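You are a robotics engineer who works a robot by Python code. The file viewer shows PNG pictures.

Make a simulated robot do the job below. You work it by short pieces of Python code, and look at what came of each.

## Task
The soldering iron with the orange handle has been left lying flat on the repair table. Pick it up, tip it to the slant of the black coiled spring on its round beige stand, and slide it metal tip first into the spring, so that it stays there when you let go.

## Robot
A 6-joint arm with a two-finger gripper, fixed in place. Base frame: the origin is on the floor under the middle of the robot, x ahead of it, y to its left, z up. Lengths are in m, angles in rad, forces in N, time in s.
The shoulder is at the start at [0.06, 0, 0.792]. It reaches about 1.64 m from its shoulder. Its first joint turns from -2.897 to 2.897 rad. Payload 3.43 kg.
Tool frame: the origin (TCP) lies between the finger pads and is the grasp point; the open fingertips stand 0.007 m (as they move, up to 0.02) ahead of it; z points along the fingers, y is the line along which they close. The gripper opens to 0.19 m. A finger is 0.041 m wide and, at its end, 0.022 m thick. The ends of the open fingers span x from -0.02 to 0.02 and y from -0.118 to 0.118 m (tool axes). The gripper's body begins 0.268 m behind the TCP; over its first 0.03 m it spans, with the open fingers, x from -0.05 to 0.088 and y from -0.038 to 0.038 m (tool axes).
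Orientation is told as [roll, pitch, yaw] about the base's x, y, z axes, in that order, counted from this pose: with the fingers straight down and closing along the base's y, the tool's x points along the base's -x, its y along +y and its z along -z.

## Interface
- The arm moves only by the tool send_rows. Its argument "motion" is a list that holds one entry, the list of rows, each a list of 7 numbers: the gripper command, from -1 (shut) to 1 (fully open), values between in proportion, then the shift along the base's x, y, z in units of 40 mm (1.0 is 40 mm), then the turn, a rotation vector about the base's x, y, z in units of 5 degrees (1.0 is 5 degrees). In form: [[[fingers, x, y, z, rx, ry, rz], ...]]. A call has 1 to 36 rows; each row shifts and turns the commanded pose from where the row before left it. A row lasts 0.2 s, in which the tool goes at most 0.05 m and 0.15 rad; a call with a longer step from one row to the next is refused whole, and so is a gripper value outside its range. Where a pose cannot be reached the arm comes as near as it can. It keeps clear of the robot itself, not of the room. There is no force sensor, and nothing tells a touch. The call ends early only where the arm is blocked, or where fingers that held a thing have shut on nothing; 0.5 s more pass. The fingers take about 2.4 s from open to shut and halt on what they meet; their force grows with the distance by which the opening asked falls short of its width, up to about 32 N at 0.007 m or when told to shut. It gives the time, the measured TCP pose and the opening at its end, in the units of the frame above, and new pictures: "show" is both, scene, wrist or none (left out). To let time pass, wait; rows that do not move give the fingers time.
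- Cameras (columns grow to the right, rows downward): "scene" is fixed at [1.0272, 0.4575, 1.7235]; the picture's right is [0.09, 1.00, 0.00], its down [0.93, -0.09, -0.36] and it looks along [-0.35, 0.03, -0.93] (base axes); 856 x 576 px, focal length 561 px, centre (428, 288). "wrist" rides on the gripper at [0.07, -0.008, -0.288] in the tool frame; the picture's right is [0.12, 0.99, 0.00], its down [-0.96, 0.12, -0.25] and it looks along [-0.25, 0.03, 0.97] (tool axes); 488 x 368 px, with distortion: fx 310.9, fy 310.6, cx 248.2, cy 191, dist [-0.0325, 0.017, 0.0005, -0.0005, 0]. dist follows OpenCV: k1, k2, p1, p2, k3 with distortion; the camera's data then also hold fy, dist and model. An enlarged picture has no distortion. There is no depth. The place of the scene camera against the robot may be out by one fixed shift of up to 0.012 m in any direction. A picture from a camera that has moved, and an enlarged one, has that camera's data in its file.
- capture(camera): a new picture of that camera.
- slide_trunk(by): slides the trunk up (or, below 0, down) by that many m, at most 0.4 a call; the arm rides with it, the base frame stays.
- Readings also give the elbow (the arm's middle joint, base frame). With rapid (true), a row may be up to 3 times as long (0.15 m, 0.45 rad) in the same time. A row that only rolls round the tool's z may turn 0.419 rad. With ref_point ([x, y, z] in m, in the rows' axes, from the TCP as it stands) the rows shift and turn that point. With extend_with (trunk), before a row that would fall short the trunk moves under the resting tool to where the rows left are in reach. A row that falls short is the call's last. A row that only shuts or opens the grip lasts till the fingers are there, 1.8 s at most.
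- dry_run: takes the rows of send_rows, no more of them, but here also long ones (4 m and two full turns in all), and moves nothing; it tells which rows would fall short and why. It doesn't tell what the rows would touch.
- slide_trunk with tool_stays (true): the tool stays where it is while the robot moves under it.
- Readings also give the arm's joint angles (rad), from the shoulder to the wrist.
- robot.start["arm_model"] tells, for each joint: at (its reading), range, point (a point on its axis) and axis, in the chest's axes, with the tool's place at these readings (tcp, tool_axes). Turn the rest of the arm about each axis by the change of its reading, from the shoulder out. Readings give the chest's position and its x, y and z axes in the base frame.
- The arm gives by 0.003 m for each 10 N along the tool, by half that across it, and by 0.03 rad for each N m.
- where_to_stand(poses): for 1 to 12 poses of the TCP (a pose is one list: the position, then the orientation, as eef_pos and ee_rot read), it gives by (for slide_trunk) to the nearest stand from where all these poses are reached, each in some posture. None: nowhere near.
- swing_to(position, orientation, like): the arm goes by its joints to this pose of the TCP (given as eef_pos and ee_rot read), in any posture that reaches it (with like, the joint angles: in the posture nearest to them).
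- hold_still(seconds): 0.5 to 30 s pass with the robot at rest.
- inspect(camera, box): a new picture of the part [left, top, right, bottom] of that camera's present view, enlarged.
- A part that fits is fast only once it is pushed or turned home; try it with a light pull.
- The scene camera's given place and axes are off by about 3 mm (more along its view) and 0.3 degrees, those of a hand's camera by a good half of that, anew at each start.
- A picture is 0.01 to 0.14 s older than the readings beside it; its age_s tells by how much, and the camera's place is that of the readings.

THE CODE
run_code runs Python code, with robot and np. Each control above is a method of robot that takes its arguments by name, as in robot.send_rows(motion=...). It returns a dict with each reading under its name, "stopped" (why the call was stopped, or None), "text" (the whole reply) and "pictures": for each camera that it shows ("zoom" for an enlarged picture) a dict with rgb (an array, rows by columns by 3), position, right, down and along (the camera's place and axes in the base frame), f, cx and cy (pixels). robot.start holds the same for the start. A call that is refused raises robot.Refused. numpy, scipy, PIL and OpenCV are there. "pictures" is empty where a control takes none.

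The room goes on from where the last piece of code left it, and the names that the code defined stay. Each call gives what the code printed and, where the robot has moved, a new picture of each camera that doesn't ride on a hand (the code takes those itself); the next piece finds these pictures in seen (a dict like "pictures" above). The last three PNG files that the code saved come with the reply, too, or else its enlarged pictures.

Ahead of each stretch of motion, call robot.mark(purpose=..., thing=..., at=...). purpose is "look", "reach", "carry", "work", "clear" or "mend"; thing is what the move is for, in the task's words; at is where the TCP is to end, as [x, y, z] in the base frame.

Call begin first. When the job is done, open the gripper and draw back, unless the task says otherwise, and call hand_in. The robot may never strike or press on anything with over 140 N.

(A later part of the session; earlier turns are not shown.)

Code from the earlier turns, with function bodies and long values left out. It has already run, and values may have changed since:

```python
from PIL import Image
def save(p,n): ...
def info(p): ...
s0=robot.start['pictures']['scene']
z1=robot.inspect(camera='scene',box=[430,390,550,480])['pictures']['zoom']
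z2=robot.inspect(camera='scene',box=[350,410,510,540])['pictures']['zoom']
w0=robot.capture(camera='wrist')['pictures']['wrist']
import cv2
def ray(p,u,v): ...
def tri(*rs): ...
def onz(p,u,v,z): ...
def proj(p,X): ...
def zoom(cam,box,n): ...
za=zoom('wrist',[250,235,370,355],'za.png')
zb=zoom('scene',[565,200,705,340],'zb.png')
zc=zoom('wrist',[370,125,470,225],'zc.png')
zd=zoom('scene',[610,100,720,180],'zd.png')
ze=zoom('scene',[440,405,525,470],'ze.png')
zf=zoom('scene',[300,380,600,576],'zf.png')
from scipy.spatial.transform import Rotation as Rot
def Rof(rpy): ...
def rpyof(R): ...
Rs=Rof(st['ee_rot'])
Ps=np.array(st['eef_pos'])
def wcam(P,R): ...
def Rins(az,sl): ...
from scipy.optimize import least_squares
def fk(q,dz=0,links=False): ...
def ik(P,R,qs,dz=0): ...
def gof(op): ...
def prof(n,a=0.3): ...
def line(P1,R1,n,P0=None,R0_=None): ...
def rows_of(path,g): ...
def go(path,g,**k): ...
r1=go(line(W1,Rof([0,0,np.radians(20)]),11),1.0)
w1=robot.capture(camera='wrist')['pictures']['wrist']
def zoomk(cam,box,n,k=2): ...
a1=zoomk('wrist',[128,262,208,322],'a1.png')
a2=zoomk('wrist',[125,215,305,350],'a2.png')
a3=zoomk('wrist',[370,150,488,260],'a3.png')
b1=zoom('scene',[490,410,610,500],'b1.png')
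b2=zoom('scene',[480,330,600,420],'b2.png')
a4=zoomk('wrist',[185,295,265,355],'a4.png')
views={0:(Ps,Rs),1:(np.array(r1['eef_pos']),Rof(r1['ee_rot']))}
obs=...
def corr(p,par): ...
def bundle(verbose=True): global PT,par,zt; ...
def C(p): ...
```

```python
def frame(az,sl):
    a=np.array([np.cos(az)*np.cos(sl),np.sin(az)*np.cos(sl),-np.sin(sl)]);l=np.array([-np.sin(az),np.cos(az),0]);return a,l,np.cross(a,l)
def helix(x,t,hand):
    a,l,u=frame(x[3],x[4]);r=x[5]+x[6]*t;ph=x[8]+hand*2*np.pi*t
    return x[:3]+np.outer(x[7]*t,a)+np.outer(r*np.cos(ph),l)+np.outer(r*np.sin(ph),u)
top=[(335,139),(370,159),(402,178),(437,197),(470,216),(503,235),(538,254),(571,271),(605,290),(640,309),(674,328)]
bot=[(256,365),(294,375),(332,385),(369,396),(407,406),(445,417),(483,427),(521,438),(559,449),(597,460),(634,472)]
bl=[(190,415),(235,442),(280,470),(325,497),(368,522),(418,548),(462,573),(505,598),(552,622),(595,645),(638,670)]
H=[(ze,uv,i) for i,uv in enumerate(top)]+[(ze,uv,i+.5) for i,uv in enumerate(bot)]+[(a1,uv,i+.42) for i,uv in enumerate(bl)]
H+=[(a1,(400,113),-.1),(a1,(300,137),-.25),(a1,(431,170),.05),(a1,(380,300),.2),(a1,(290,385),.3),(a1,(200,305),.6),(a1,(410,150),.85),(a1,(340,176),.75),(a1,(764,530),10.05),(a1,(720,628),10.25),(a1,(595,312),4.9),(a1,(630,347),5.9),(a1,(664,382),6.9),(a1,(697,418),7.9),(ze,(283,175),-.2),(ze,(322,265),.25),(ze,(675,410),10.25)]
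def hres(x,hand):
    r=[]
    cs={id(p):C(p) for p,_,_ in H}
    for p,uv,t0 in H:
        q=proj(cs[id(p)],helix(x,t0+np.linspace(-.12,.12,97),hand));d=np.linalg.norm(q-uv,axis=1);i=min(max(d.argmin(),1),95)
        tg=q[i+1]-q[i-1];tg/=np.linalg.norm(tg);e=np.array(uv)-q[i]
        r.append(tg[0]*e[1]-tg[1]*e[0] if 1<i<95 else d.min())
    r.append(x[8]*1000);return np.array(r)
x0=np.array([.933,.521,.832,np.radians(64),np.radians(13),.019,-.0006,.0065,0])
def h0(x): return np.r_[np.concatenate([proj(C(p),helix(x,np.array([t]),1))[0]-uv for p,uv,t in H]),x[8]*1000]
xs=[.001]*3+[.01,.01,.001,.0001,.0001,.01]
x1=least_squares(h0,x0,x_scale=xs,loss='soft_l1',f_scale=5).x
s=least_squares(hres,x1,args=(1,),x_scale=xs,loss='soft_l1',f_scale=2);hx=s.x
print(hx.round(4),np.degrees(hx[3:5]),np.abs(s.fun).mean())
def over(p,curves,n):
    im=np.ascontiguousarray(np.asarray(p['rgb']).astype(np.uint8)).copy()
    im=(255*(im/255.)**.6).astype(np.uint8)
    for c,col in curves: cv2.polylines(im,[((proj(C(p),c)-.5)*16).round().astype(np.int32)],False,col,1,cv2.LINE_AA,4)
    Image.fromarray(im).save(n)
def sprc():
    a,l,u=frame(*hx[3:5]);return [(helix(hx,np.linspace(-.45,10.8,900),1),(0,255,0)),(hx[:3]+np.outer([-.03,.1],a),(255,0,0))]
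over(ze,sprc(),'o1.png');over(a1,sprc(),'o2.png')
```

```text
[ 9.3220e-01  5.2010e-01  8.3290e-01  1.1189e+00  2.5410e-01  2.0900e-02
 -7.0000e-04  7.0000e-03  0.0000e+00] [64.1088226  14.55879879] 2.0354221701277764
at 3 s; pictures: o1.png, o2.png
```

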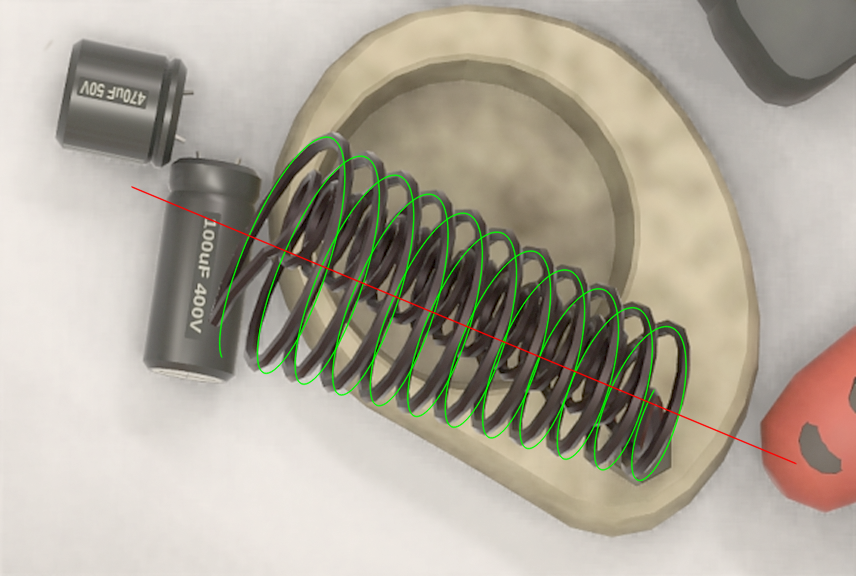

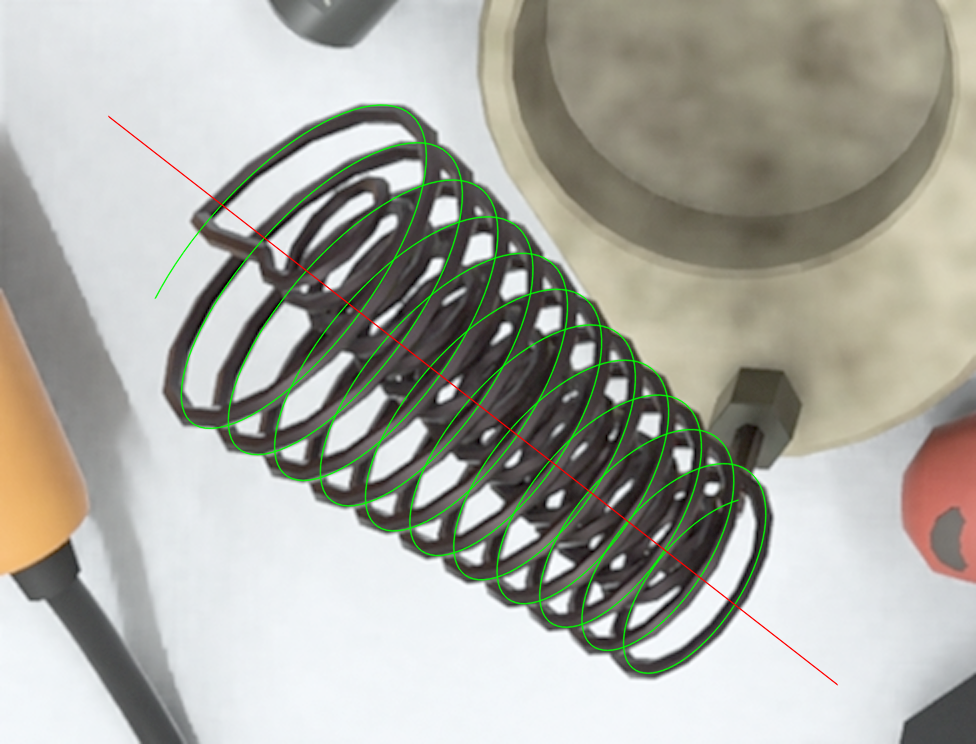

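```python
tip=onz(C(z2),146,88,.772);end=onz(C(z2),563,421,.762);rg=onz(C(z2),451,331,.765)
print(tip,rg,end,np.linalg.norm(tip-end));d=tip-end;yawG=np.arctan2(-d[1],-d[0]);print(np.degrees(yawG))
PG=np.array([rg[0],rg[1],0.895])
RG=Rins(yawG+np.pi,np.radians(-3))
PG=rg+np.array([0,0,0.008])-RG[:,2]*0.122
robot.mark(purpose='reach',thing='soldering iron',at=[float(rg[0]),float(rg[1]),0.773])
r2=go(line(PG,RG,10),gof(0.055))
views[2]=(np.array(r2['eef_pos']),Rof(r2['ee_rot']))
w2=robot.capture(camera='wrist')['pictures']['wrist'];w2['vid']=2;save(w2,'w2.png')
```

```text
[0.90423948 0.36000999 0.772     ] [1.000329   0.46502303 0.765     ] [1.03462531 0.50221529 0.762     ] 0.19319112321566873
47.48277170989131
t: 5.2
eef_pos: [1.0044, 0.4698, 0.8965]
ee_rot: [0.002, 0.046, 0.826]
opening: 0.0552
joint angles: [-0.466, 0.862, 0.0, 0.616, -0.014, 1.709, -0.361]
elbow: [0.5693, 0.2567, 1.2148]
joints allow a turn about the tool's z of: [3.316, -2.618]
trunk travel left (down, up): [-0.167, 0.073]
chest position: [-0.0001, -0.0007, 0.7919]
chest axes: [[1.0, 0.0, -0.0001], [0.0, 1.0, -0.0002], [0.0001, 0.0002, 1.0]]
cmd [1.0046 0.4697 0.8948] [-0.     0.052  0.829]
at 5 s; pictures: scene, w2.png
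```

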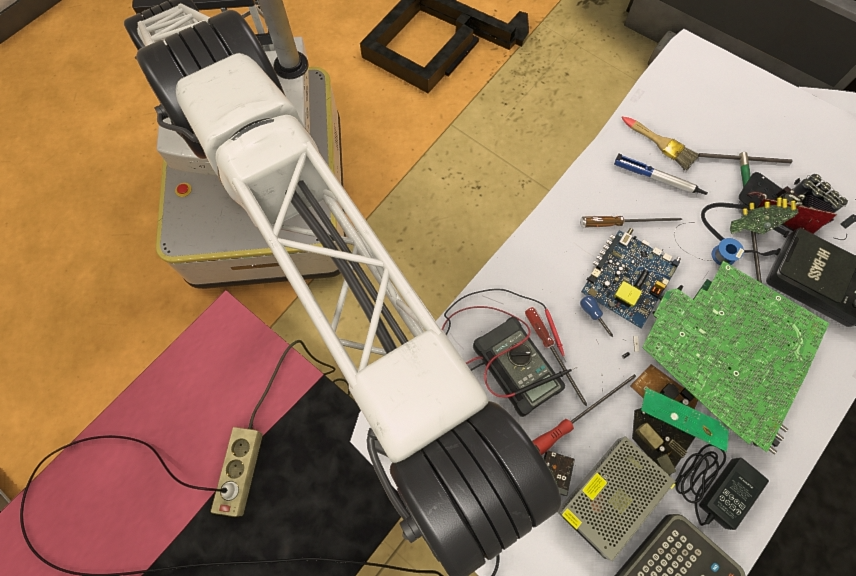

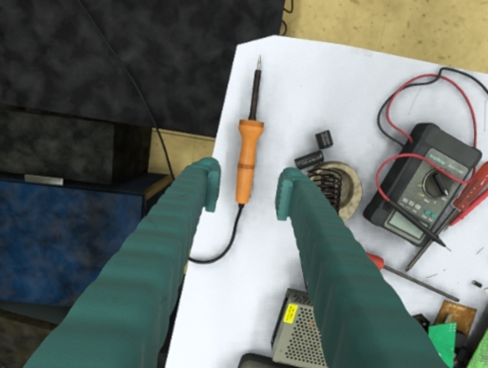

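```python
c1=zoomk('wrist',[205,45,305,135],'c1.png');c2=zoomk('wrist',[190,115,310,225],'c2.png');c3=zoomk('wrist',[285,150,375,225],'c3.png')
for p in (c1,c2,c3):p['vid']=2
```

```text
at 5 s; pictures: c1.png, c2.png, c3.png
```

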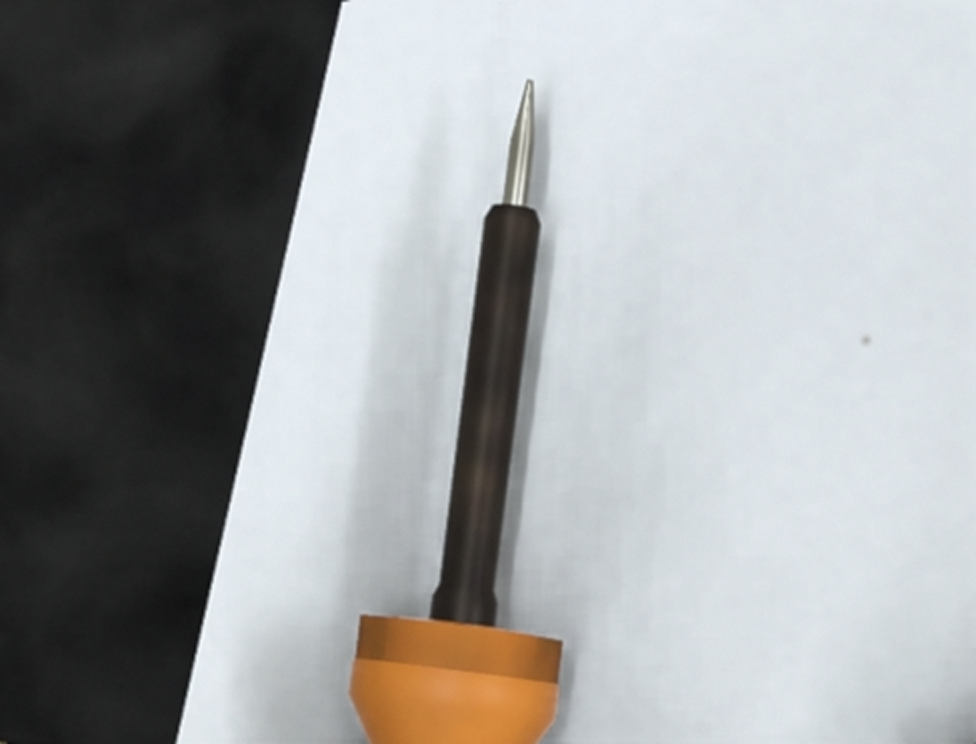

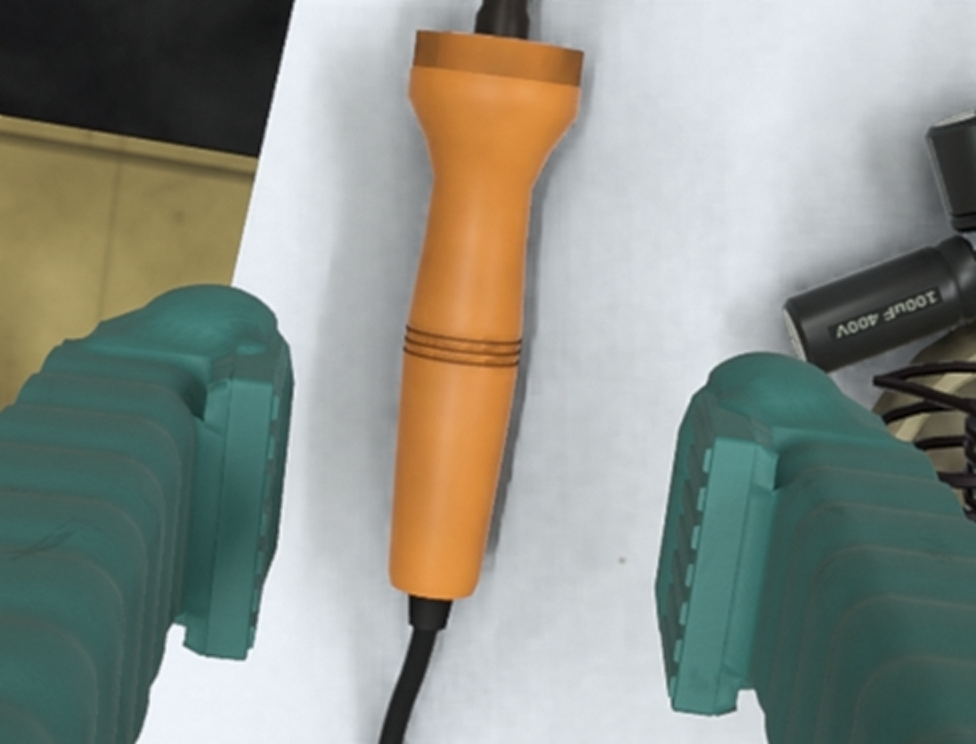

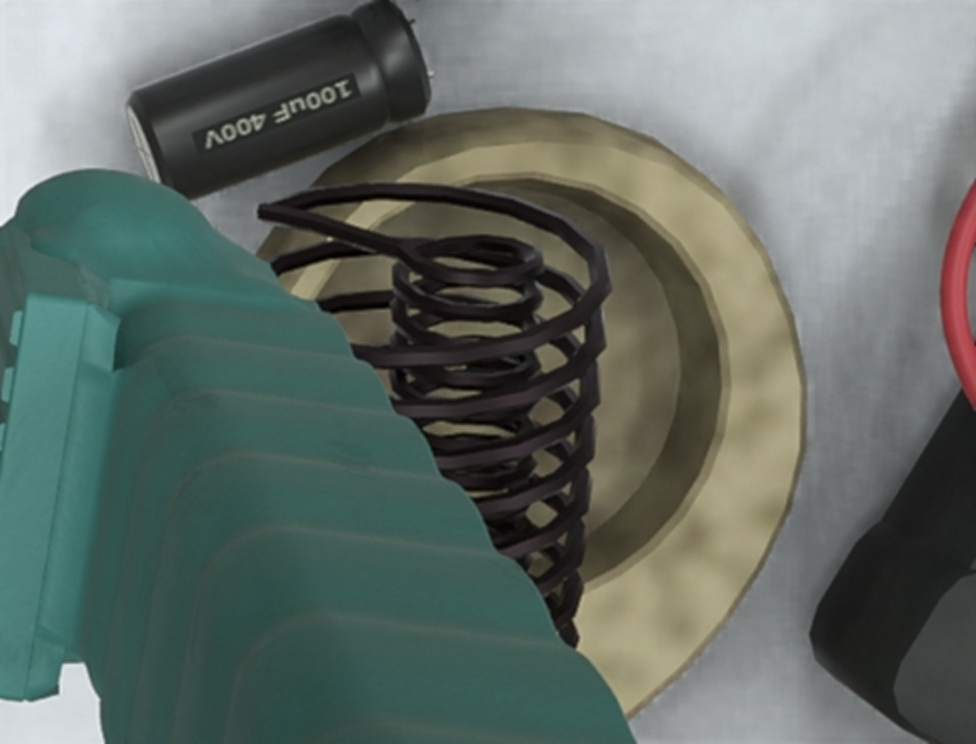

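```python
c4=zoomk('wrist',[370,170,480,280],'c4.png');c5=zoomk('wrist',[230,25,350,150],'c5.png')
for p in (c4,c5):p['vid']=2
```

```text
at 5 s; pictures: c4.png, c5.png
```

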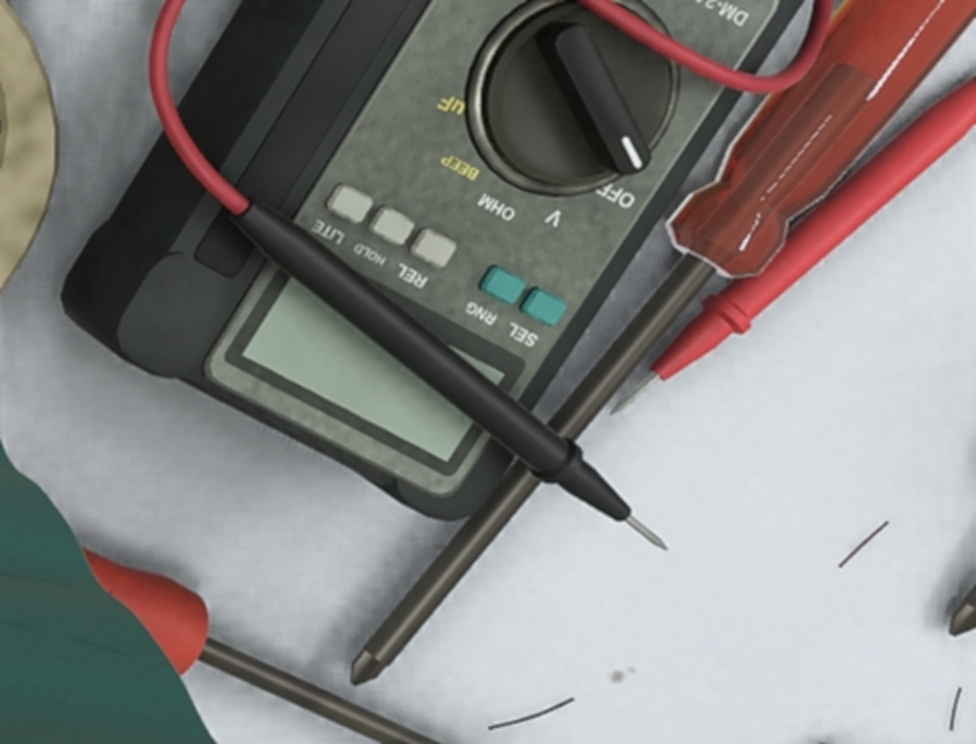

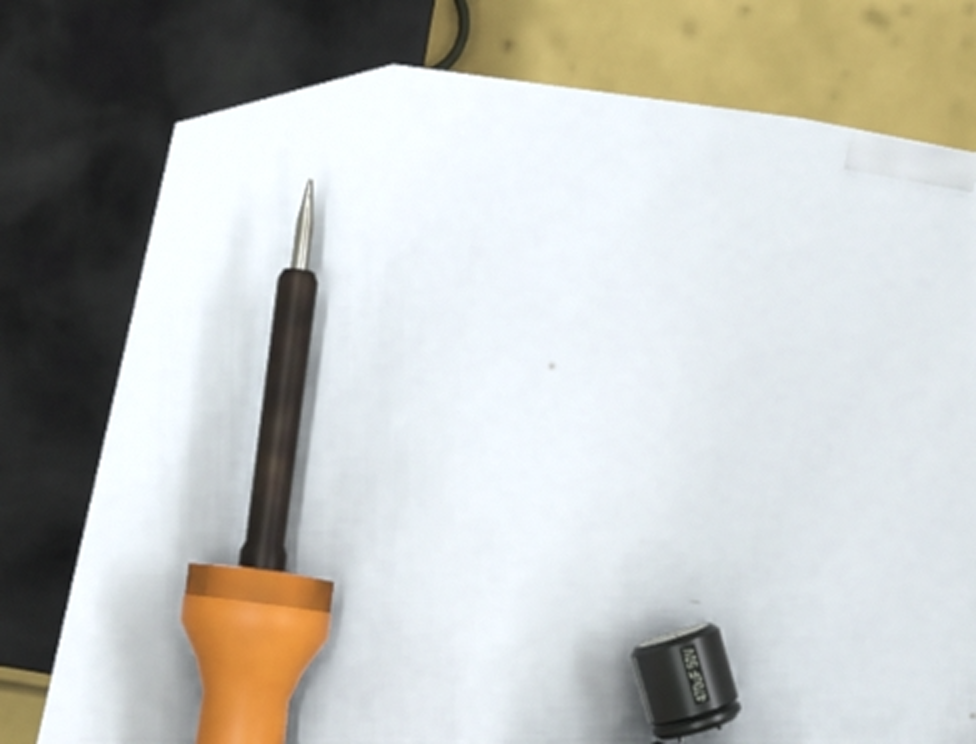

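```python
obs['m1'].append((c4,350,201));obs['m2'].append((c4,545,304));obs['m3'].append((c4,631,152));obs['m4'].append((c4,666,548));obs['m5'].append((c4,612,413));obs['m6'].append((c4,354,683))
obs['kink'].append((c3,263,211));obs['sd'].append((c4,953,632))
obs['T5']=[(c4,617,677),(b2,825,289)]
obs['T6']=[(c1,866,340),(z2,307,11.5)]
obs['T7']=[(c2,622,560),(z2,608,317)]
obs['corner']=[(c5,175,123),(z2,76,140)]
obs['itip']=[(c1,530,79),(z2,146,88)]
obs['ibar']=[(c1,514,206),(z2,184,119)]
obs['iend']=[(c2,427,627),(z2,580,438),(a1,60,584)]
obs['w1']=[(c4,887,522),(b2,785,52)];obs['w2']=[(c4,840,566),(b2,806,97)];obs['w3']=[(c4,573,699),(b2,829,329)];obs['w4']=[(c4,489,728),(b2,827,401)]
bundle()
d=PT['itip']-PT['iend'];L=np.linalg.norm(d);d/=L;print(L,np.degrees(np.arcsin(d[2])),np.degrees(np.arctan2(-d[1],-d[0])))
def axd(p,u,v,A,d):
    o,r=ray(C(p),u+.5,v+.5);n=np.cross(r,d);n/=np.linalg.norm(n);X,_=tri((o,r),(A,d));return round(float((A-X)@d),4),round(float((o-A)@n),4)
for nm,p,a,b in [('barrel',c1,(470,350),(525,355)),('sleeve',c1,(432,605),(497,610)),('collar',c2,(416,32),(584,51)),('neck',c2,(432,195),(530,205)),('ring',c2,(405,340),(521,353)),('end',c2,(389,578),(478,588)),('collar s',z2,(293,264),(347,190)),('ring s',z2,(431,359),(470,304))]:
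    print(nm,axd(p,*a,PT['itip'],d),axd(p,*b,PT['itip'],d))
over(c3,sprc(),'o1.png')
```

```text
cost 15.761102996774888 table 0.7502906214524989 2.456834089506968
s [-1.4 -6.  -0.9 -2.   2.  -2.6]
w [ 0.2 -0.3 -0.3  0.5  1.9 -3. ]
0 [ 0.1  0.2  0.1  0.6 -0.4 -0. ]
1 [-0.2 -0.3 -0.2 -0.7  0.4 -0.2]
2 [ 0.1  0.1  0.   0.2 -0.1  0.6]
h1 [0.5851 0.8632 0.7562] [1.6 1.5 2.7] [0.2, 0.2, 0.1]
h2 [0.6655 0.9352 0.7557] [1.4 1.5 2.8] [0.4, 0.4, 0.3]
chip [0.6306 0.8968 0.7572] [1.5 1.5 2.7] [0.9, 0.9, 0.7]
h3 [0.6877 0.7766 0.7563] [1.5 1.5 2.7] [0.2, 0.1]
sd [0.7827 0.8049 0.7542] [1.4 1.4 2.6] [0.5, 1.6, 0.9]
cap [0.6855 0.8122 0.7676] [1.5 1.5 2.7] [0.1, 0.1]
T1 [0.4083 0.9653 0.7502] [1.9 1.6 2.5] [0.9, 0.5]
br [0.3158 0.9263 0.7537] [2.  1.8 2.8] [0.6, 0.4]
k1 [0.9734 0.6601 0.7758] [1.3 1.4 2.4] [0.3, 0.1]
k2 [1.0007 0.6363 0.776 ] [1.3 1.5 2.4] [0.1, 0.1]
k3 [1.0146 0.6308 0.7759] [1.3 1.5 2.4] [0.9, 0.5]
k4 [1.0078 0.6623 0.7759] [1.3 1.4 2.5] [1.0, 0.5]
k5 [1.0108 0.6696 0.7759] [1.3 1.4 2.5] [0.0, 0.0]
T2 [0.9694 0.6786 0.7502] [1.3 1.4 2.5] [1.7, 1.0]
T3 [0.9694 0.6831 0.7502] [1.3 1.4 2.5] [1.2, 0.8]
T4 [0.9755 0.692  0.7506] [1.3 1.4 2.5] [3.6, 1.9]
m1 [0.8532 0.6225 0.7855] [1.3 1.5 2.3] [0.8, 1.2, 0.4]
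m2 [0.8318 0.6647 0.7852] [1.3 1.5 2.3] [1.0, 1.1, 1.7]
m3 [0.8065 0.6413 0.7947] [1.3 1.5 2.3] [0.6, 0.2, 0.5]
m4 [0.8376 0.7232 0.7879] [1.3 1.4 2.4] [0.9, 1.1, 0.6]
m5 [0.8206 0.7139 0.754 ] [1.3 1.4 2.5] [0.6, 0.4, 0.5]
m6 [0.8994 0.7339 0.7573] [1.2 1.4 2.5] [0.6, 1.0, 0.3]
kink [0.9416 0.5058 0.819 ] [1.4 1.7 2.1] [0.4, 0.2, 0.1]
T5 [0.8485 0.7731 0.7503] [1.3 1.4 2.5] [0.6, 0.8]
T6 [0.8787 0.4203 0.7503] [1.6 2.  2.5] [0.2, 0.4]
T7 [1.0009 0.5222 0.7503] [1.4 1.7 2.5] [0.2, 0.4]
corner [0.919  0.3301 0.7567] [2.  2.7 9.3] [0.2, 0.3]
itip [0.9048 0.3595 0.7764] [ 2.3  2.5 11.1] [0.1, 0.3]
ibar [0.9174 0.373  0.7775] [ 2.7  2.8 17.5] [0.3, 0.6]
iend [1.0409 0.5069 0.765 ] [1.4 1.7 2.4] [0.7, 2.1, 1.1]
w1 [0.781  0.7761 0.7499] [1.4 1.5 2.8] [0.1, 0.1]
w2 [0.7945 0.7793 0.7499] [1.4 1.5 2.8] [0.3, 0.4]
w3 [0.8594 0.7719 0.7504] [1.3 1.5 2.8] [0.3, 0.4]
w4 [0.8784 0.7676 0.7495] [1.2 1.5 2.8] [0.0, 0.0]
0.200979003951616 3.2680138508583956 47.25862080260921
barrel (0.0397, -0.004) (0.0393, 0.0045)
sleeve (0.0785, -0.0051) (0.078, 0.0052)
collar (0.082, -0.0162) (0.0815, 0.0163)
neck (0.1125, -0.0095) (0.112, 0.0098)
ring (0.1417, -0.0114) (0.1414, 0.0119)
end (0.1913, -0.009) (0.1911, 0.0094)
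collar s (0.0819, -0.0161) (0.0818, 0.0164)
ring s (0.1418, -0.0116) (0.1417, 0.012)
at 5 s; pictures: o1.png
```

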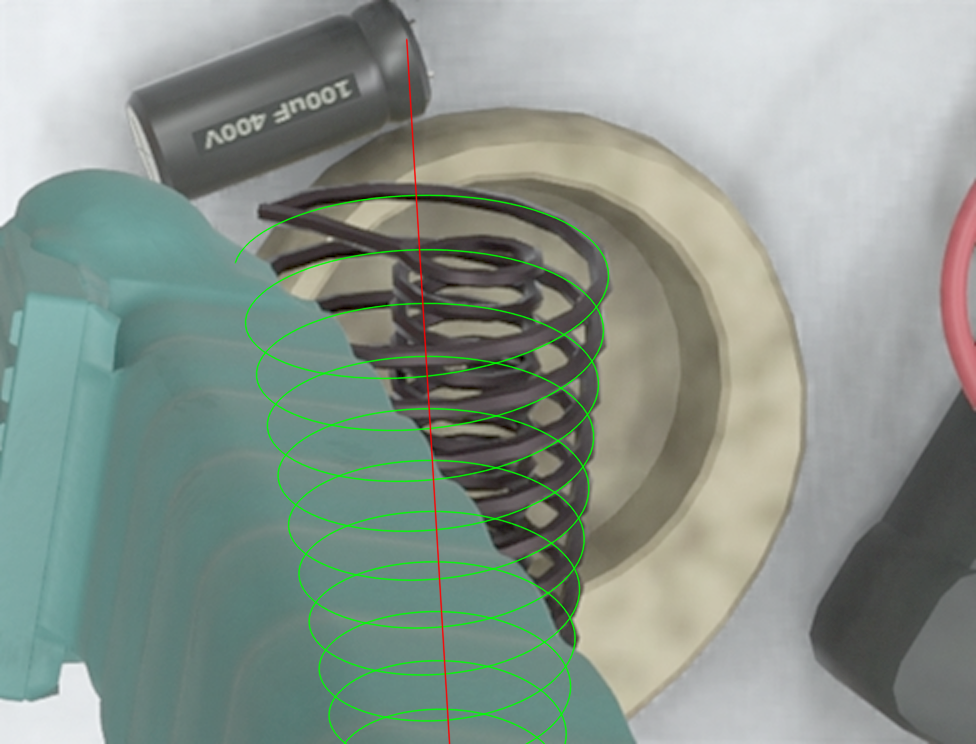

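```python
def crop(p,box,k,gam=.5):
    l,t,r,b=box;q=dict(p);im=np.asarray(p['rgb']).astype(np.uint8)[t:b,l:r]
    im=cv2.resize(im,None,fx=k,fy=k,interpolation=cv2.INTER_CUBIC)
    q['rgb']=(255*np.clip(im/255.,0,1)**gam).astype(np.uint8);q['f']=p['f']*k;q['cx']=(p['cx']-l)*k;q['cy']=(p['cy']-t)*k;return q
e1=crop(ze,(200,110,710,500),2);e2=crop(a1,(150,90,790,700),1.6);e3=crop(c3,(240,160,640,660),2)
save(e1,'o1.png');save(e2,'o2.png');save(e3,'o3.png')
```

```text
at 5 s; pictures: o1.png, o2.png, o3.png
```

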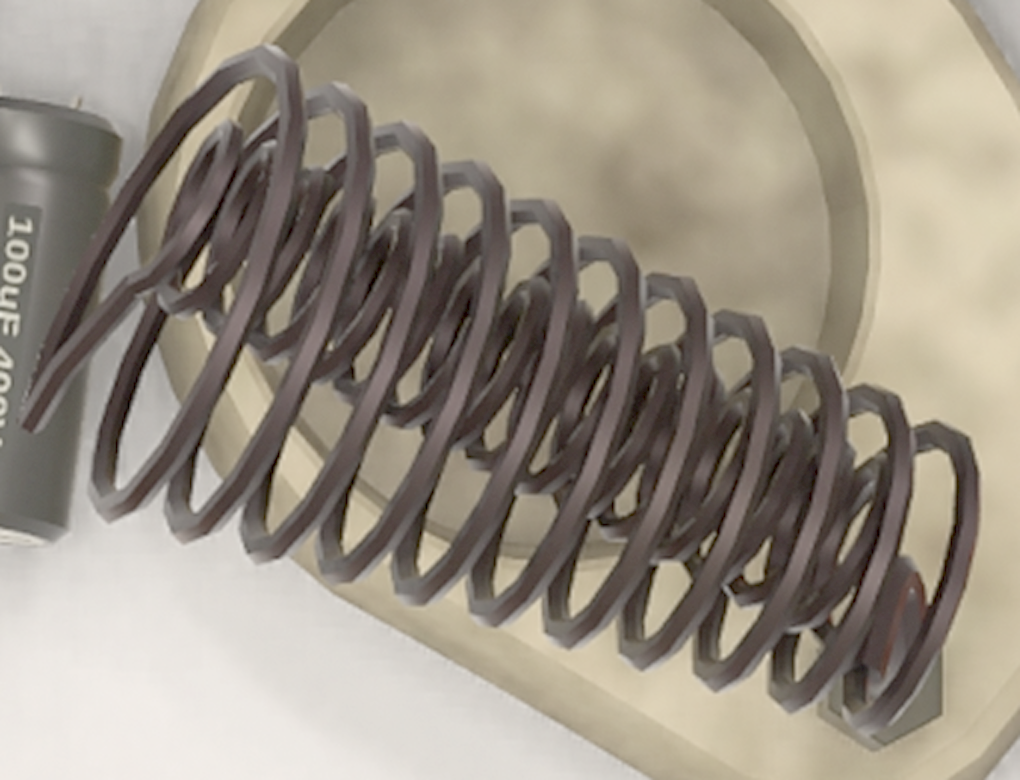

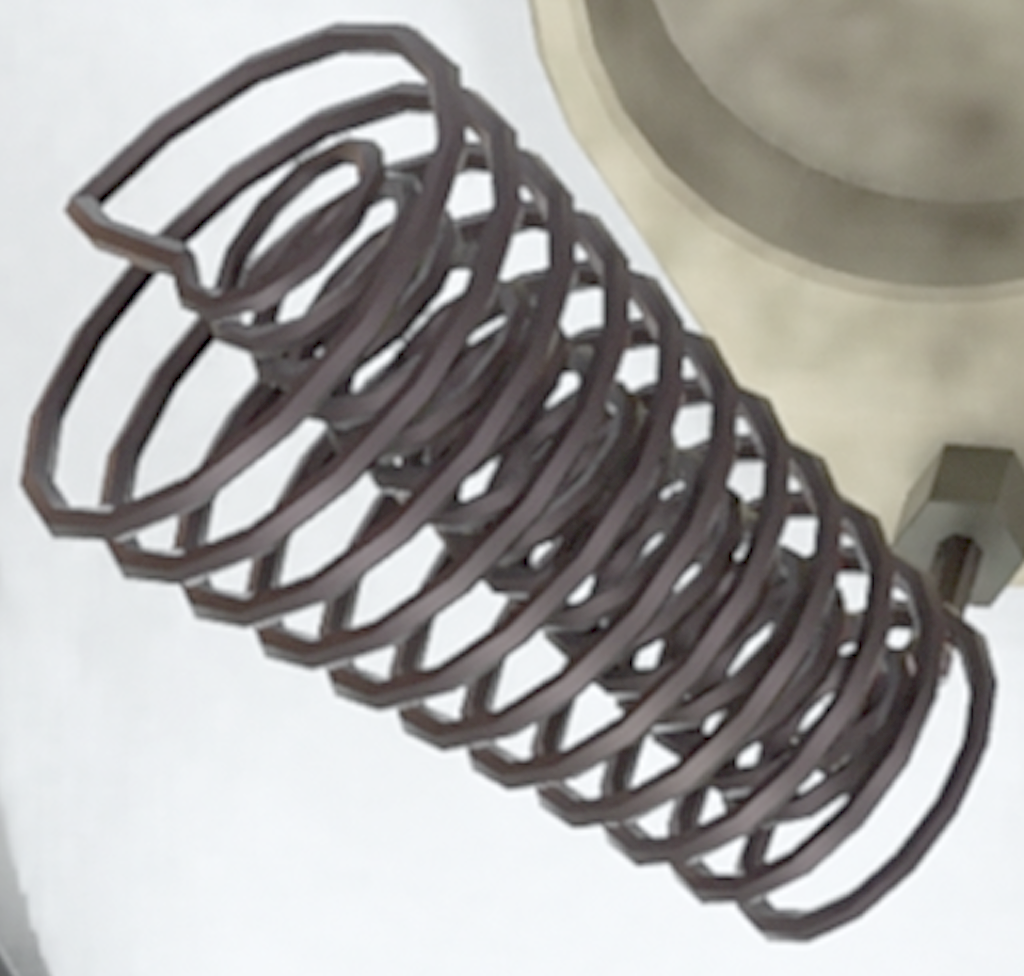

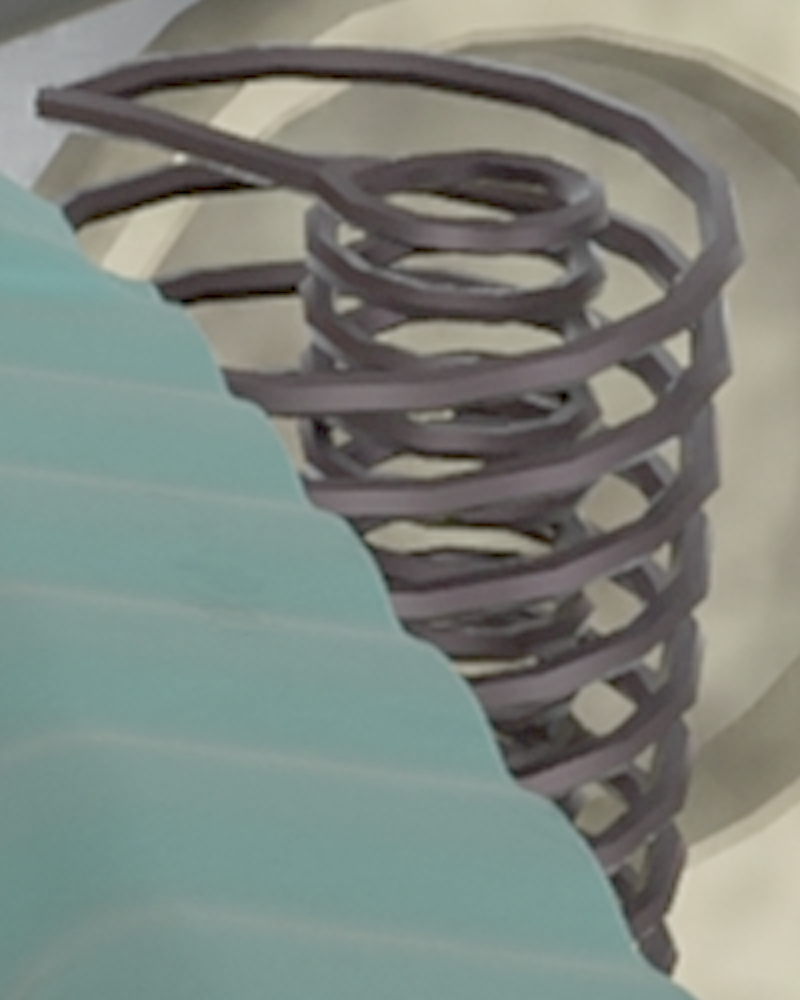

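```python
from scipy.spatial import cKDTree
import time
def hel2(x,t,hand):
    a,l,u=frame(x[3],x[4]);r=x[5]+x[6]*t;ph=hand*2*np.pi*t
    return x[:3]+np.outer(x[7]*t+r*(x[8]*np.cos(ph)+x[9]*np.sin(ph)),a)+np.outer(r*np.cos(ph),l)+np.outer(r*np.sin(ph),u)
def wiremask(p,poly,step=2):
    im=cv2.GaussianBlur(np.asarray(p['rgb']).astype(np.float32),(0,0),.8);R_,G_,B_=im[...,0],im[...,1],im[...,2]
    m=((G_<118)&((G_-B_)<.1*G_+2.5)).astype(np.float32)
    v=np.zeros(m.shape,np.uint8);cv2.fillPoly(v,[np.array(poly,np.int32)],1)
    mb=cv2.GaussianBlur(m,(0,0),1.5);yy,xx=np.nonzero(v);k=(yy%step==0)&(xx%step==0);yy,xx=yy[k],xx[k]
    return dict(p=p,uv=np.c_[xx+.5,yy+.5],m=mb[yy,xx],img=m*.6*v+.3*v)
M=[wiremask(ze,[(268,200),(330,120),(700,315),(700,385),(630,385),(600,480),(240,380),(245,310),(268,265)],3),
   wiremask(a1,[(180,215),(290,110),(420,85),(600,295),(700,410),(700,470),(790,490),(770,620),(640,700),(150,420)],3),
   wiremask(c3,[(300,175),(520,190),(620,240),(615,400),(585,560),(530,550),(330,295),(285,255)],3)]
IP=[(e1,(228,135),0),(e1,(185,305),.5),(e1,(195,225),-.25),(e1,(268,155),1),(e1,(405,420),5.5),(e2,(370,160),.07),(e2,(215,302),-.4),(e2,(305,255),-.17),(e2,(260,338),.6),(e3,(595,205),0),(e3,(460,236),-.25),(e3,(320,235),.5),(e3,(590,272),1),(e3,(460,303),.75),(e3,(316,300),1.5),(e3,(585,405),3)]
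xi=np.r_[hx[:5],.0072,0,.004,0,0]
def f0(y):
    x=xi.copy();x[[0,1,2,3,4,5,7]]=y
    return np.r_[np.concatenate([proj(C(p),hel2(x,np.array([t]),-1))[0]-uv for p,uv,t in IP]),(y[3:5]-hx[3:5])*100]
y=least_squares(f0,xi[[0,1,2,3,4,5,7]],x_scale=[.001]*3+[.01,.01,.001,.0001]).x;xi[[0,1,2,3,4,5,7]]=y;print(xi.round(4),np.degrees(xi[3:5]))
xo=np.r_[hx[:8],0,0];xo[1]-=.0014
SC=np.tile([.001]*3+[.01,.01,.001,.0001,.0001,.02,.02],2);SC=np.r_[SC,.0003]
def fitcoils(xo,xi,rw,nin,sg,nfev=15):
    X0=np.r_[xo,xi,rw];cs=[C(m['p']) for m in M]
    to=np.linspace(-.37,10.7,900);ti=np.linspace(-.5,nin,int(45*nin))
    def f(y):
        X=X0+(y-1)*SC;A=hel2(X[:10],to,1);B=hel2(X[10:20],ti,-1);Q=np.r_[A,B,np.linspace(A[0],B[0],20)];r=[]
        for m,c in zip(M,cs):
            q=proj(c,Q);dep=(Q-c['position'])@c['along'];d,i=cKDTree(q).query(m['uv'])
            r.append(1/(1+np.exp(np.clip((d-X[20]*c['f']/dep[i])/sg,-30,30)))-m['m'])
        return np.concatenate(r)
    s=least_squares(f,np.ones(21),diff_step=.01,max_nfev=nfev);X=X0+(s.x-1)*SC
    print('rms',np.sqrt((s.fun**2).mean()));return X[:10],X[10:20],X[20]
t=time.time()
xo,xi,rw=fitcoils(xo,xi,.0012,15.5,2.5);xo,xi,rw=fitcoils(xo,xi,rw,15.5,1.2)
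np.set_printoptions(suppress=True)
print(time.time()-t,xo.round(5),np.degrees(xo[3:5]),xi.round(5),np.degrees(xi[3:5]),rw)
def sprc():
    a,l,u=frame(*xi[3:5]);return [(hel2(xo,np.linspace(-.37,10.7,900),1),(0,255,0)),(hel2(xi,np.linspace(-.5,15.5,900),-1),(255,255,0)),(xi[:3]+np.outer([-.03,.1],a),(255,0,0))]
for e,n in ((e1,'o1.png'),(e2,'o2.png'),(e3,'o3.png')):
    q=dict(e);q['rgb']=255*(e['rgb']/255.)**1.8;over(q,sprc(),n)
```

```text
[0.9269 0.5214 0.8323 1.0354 0.2218 0.0076 0.     0.0043 0.     0.    ] [59.3221067  12.70946276]
rms 0.18028398736426265
rms 0.14856112166858898
10.975013256072998 [ 0.93168  0.51855  0.83358  1.1155   0.24372  0.0203  -0.00076  0.00695
  0.07805  0.00174] [63.91367272 13.96440662] [ 0.92672  0.52119  0.83339  1.03636  0.24284  0.00757 -0.00001  0.00437
  0.00532 -0.00771] [59.37895141 13.91354032] 0.001155817930911343
at 5 s; pictures: o1.png, o2.png, o3.png
```

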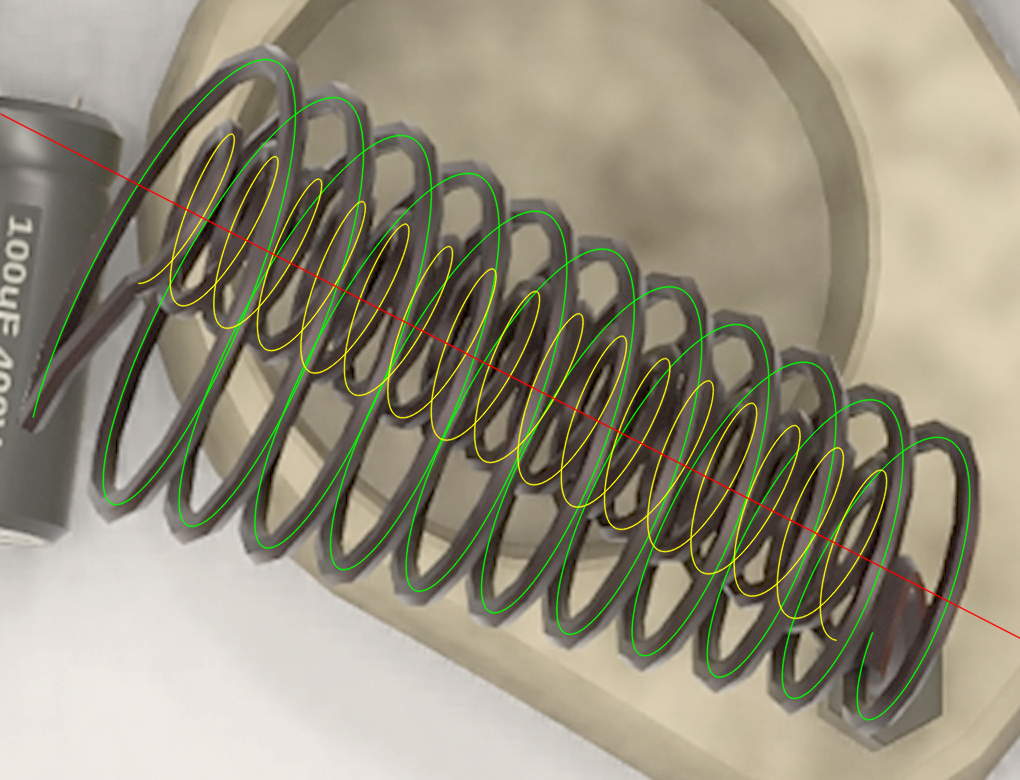

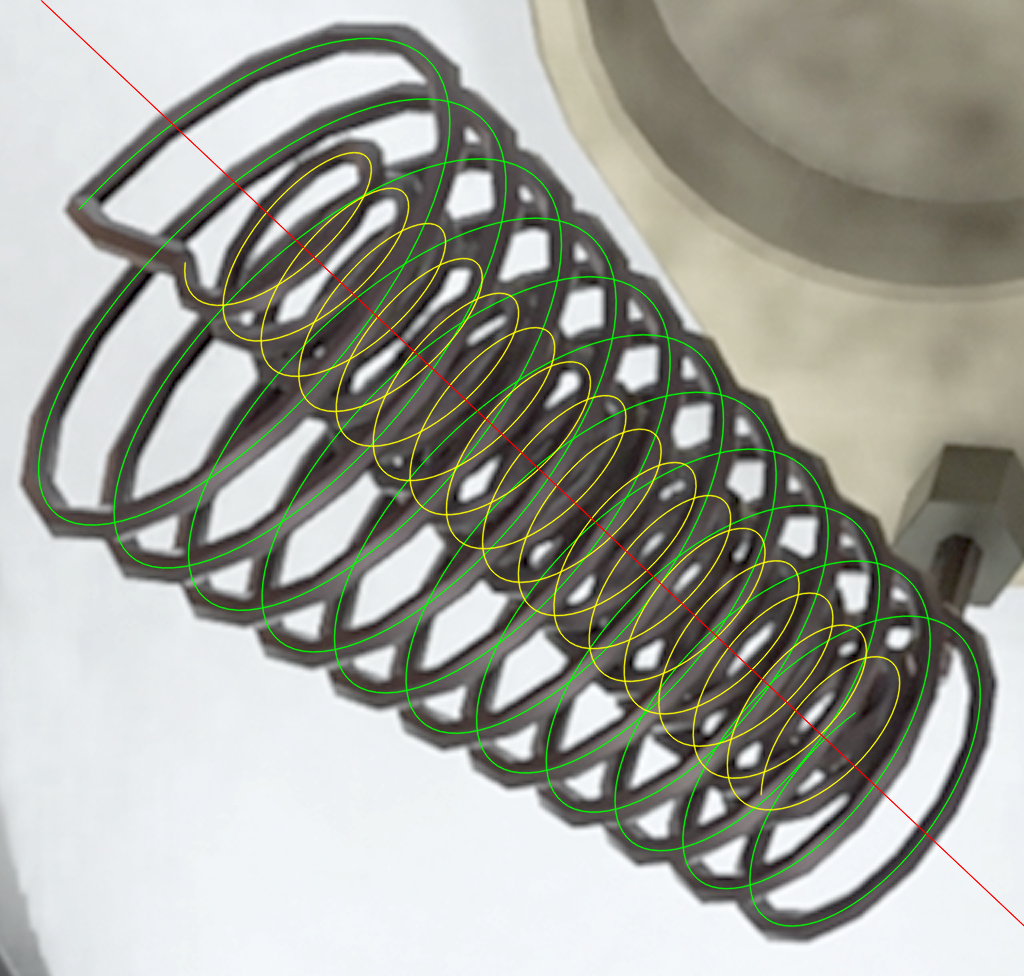

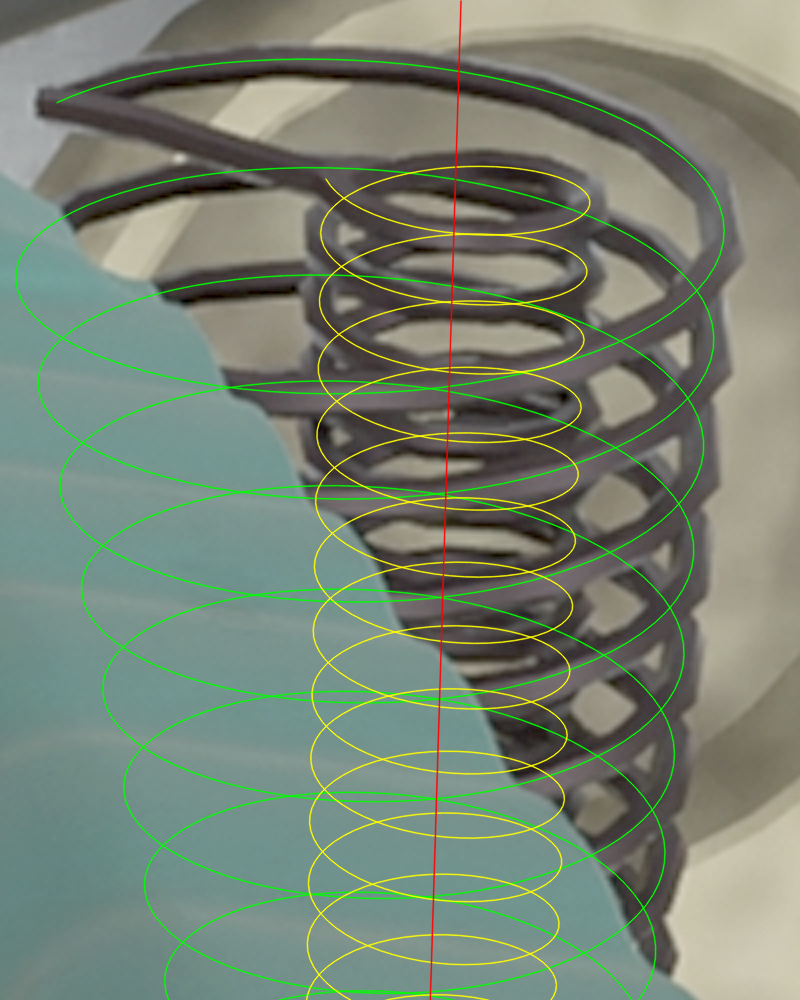

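```python
aS,lS,uS=frame(*xi[3:5]);O=xi[:3].copy()
def ring(s,r): 
    ph=np.linspace(0,2*np.pi,60);return O+aS*s+r*(np.outer(np.cos(ph),lS)+np.outer(np.sin(ph),uS))
g1=crop(ze,(580,330,710,490),5,.45);g2=crop(a1,(630,460,790,640),5,.45)
save(g1,'o1.png');save(g2,'o2.png')
for s_ in (.066,.07,.074,.078): print(s_,proj(C(g1),O+aS*s_).round(),proj(C(g2),O+aS*s_).round())
# iron axis from table contact
Tip=onz(C(c1),530.5,79.5,zt+.0226);Rg=onz(C(c2),463.5,346.5,zt+.0127)
dI=(Tip-Rg)/np.linalg.norm(Tip-Rg);print(Tip,Rg,np.linalg.norm(Tip-Rg),np.degrees(np.arctan2(-dI[1],-dI[0])))
RG=Rins(np.arctan2(dI[1],dI[0]),-np.arcsin(dI[2]))
PGr=Tip-dI*.145-RG[:,2]*.010
print(PGr,rpyof(RG))
Q=(hel2(xo,np.linspace(-.37,10.7,900),1)-PGr)@RG;i=Q[:,1].argmin();print('spring nearest in tool frame',Q[i])
P2,R2=views[2]
for uv,zz in [((212,160),0.01),((287,170),0.01),((190,168),-.01),((308,178),-.01)]:
    o,d=ray(C(w2),*uv);o=R2.T@(o-P2);d=R2.T@d;print(uv,(o+d*(0.0205-o[0])/d[0]).round(4))
for uv in [(95,170),(215,235),(320,305),(390,395),(440,470),(485,535),(560,635),(630,725),(28,297),(110,315)]:
    o,d=ray(C(c3),*uv);o=R2.T@(o-P2);d=R2.T@d;print(uv,[(o+d*(xx-o[0])/d[0]).round(4) for xx in (.015,.0205)])
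```

```text
0.066 [[231. 280.]] [[179. 458.]]
0.07 [[330. 331.]] [[274. 548.]]
0.074 [[428. 382.]] [[369. 637.]]
0.078 [[527. 432.]] [[463. 726.]]
[0.90415904 0.35897273 0.77289062] [1.00086634 0.46393321 0.76299062] 0.1430629720858163 47.34350078566136
[1.00264462 0.46586326 0.77283261] [0.         0.06925564 0.82629997]
spring nearest in tool frame [ 0.00609899  0.06930992 -0.05948323]
(212, 160) [ 0.0205 -0.0388  0.0257]
(287, 170) [0.0205 0.037  0.0202]
(190, 168) [ 0.0205 -0.0512 -0.0298]
(308, 178) [ 0.0205  0.0525 -0.01  ]
(95, 170) [array([0.015 , 0.0495, 0.0788]), array([0.0205, 0.0437, 0.0427])]
(215, 235) [array([0.015 , 0.0578, 0.0428]), array([0.0205, 0.0512, 0.0103])]
(320, 305) [array([0.015 , 0.0624, 0.0093]), array([ 0.0205,  0.0553, -0.0199])]
(390, 395) [array([ 0.015 ,  0.0606, -0.0285]), array([ 0.0205,  0.0537, -0.054 ])]
(440, 470) [array([ 0.015 ,  0.0587, -0.054 ]), array([ 0.0205,  0.0519, -0.0769])]
(485, 535) [array([ 0.015 ,  0.0574, -0.0724]), array([ 0.0205,  0.0508, -0.0936])]
(560, 635) [array([ 0.015 ,  0.0562, -0.0959]), array([ 0.0205,  0.0497, -0.1147])]
(630, 725) [array([ 0.015 ,  0.0555, -0.1131]), array([ 0.0205,  0.049 , -0.1302])]
(28, 297) [array([ 0.015 ,  0.0317, -0.0044]), array([ 0.0205,  0.0276, -0.0323])]
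(110, 315) [array([ 0.015 ,  0.0389, -0.0083]), array([ 0.0205,  0.0342, -0.0358])]
at 5 s; pictures: o1.png, o2.png
```

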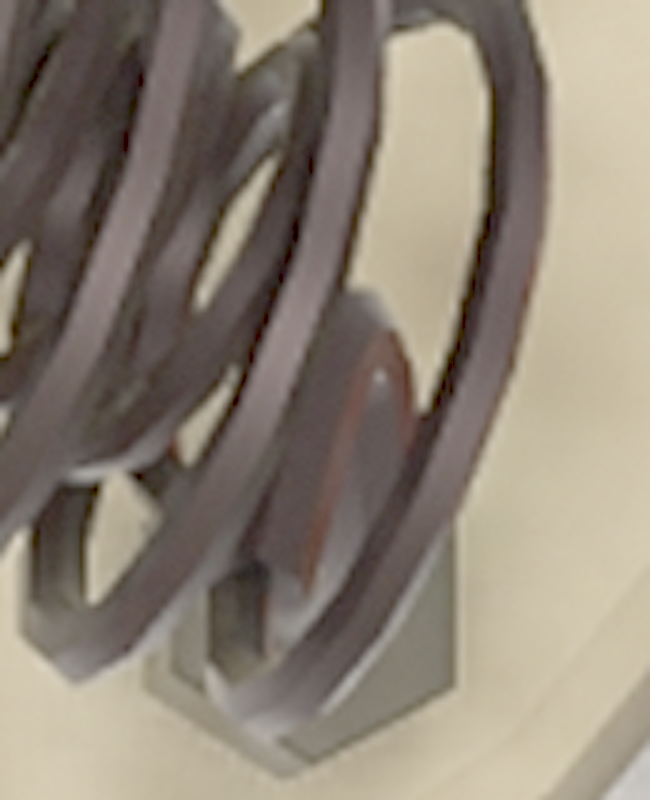

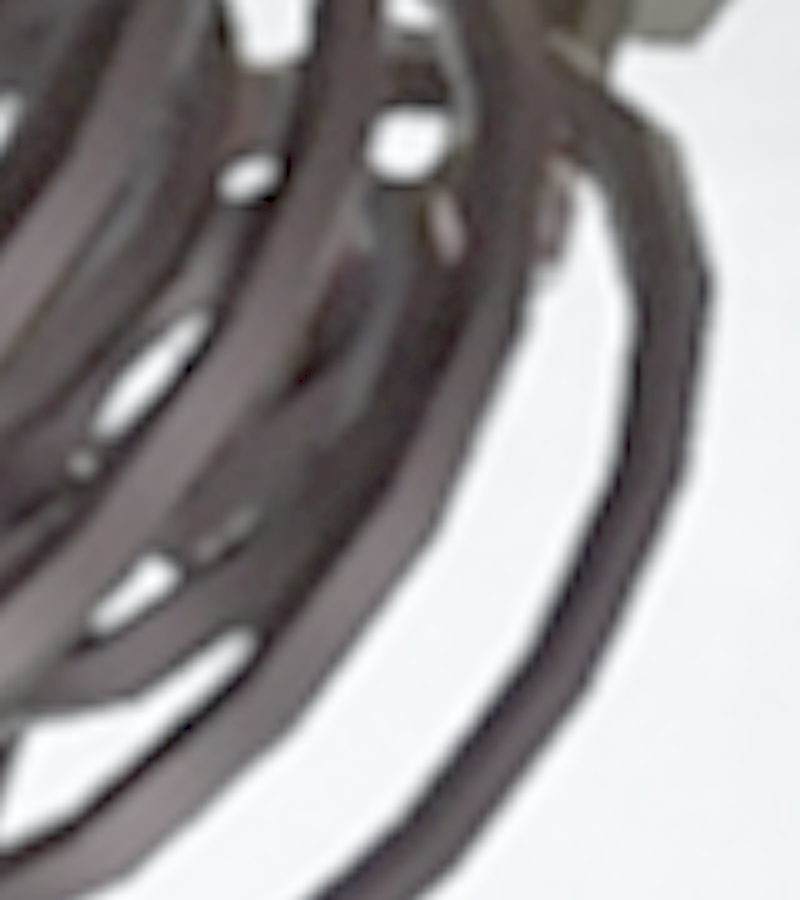

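```python
PGr=Tip-dI*.145-RG[:,2]*.0103
robot.mark(purpose='reach',thing='soldering iron',at=[float(a) for a in PGr])
r3=go(line(PGr,RG,7),gof(0.046))
def view(i,r):
    views[i]=(np.array(r['eef_pos']),Rof(r['ee_rot']))
    w=robot.capture(camera='wrist')['pictures']['wrist'];w['vid']=i;save(w,'w%d.png'%i);return w
def zw(i,box,n,k=2):
    p=zoomk('wrist',box,n,k);p['vid']=i;return p
w3=view(3,r3)
d1=zw(3,[180,100,320,250],'d1.png');d2=zw(3,[315,185,425,290],'d2.png')
```

```text
t: 7.0
eef_pos: [1.0031, 0.4651, 0.7734]
ee_rot: [0.002, 0.066, 0.827]
opening: 0.0461
joint angles: [-0.468, 0.853, 0.0, 0.876, -0.023, 1.475, -0.356]
elbow: [0.563, 0.2497, 1.2215]
joints allow a turn about the tool's z of: [3.316, -2.618]
trunk travel left (down, up): [-0.167, 0.073]
chest position: [0.0, -0.0007, 0.7919]
chest axes: [[1.0, 0.0, -0.0001], [0.0, 1.0, -0.0003], [0.0001, 0.0003, 1.0]]
cmd [1.0027 0.4659 0.7731] [0.    0.069 0.826]
at 7 s; pictures: scene, w3.png, d1.png, d2.png
```

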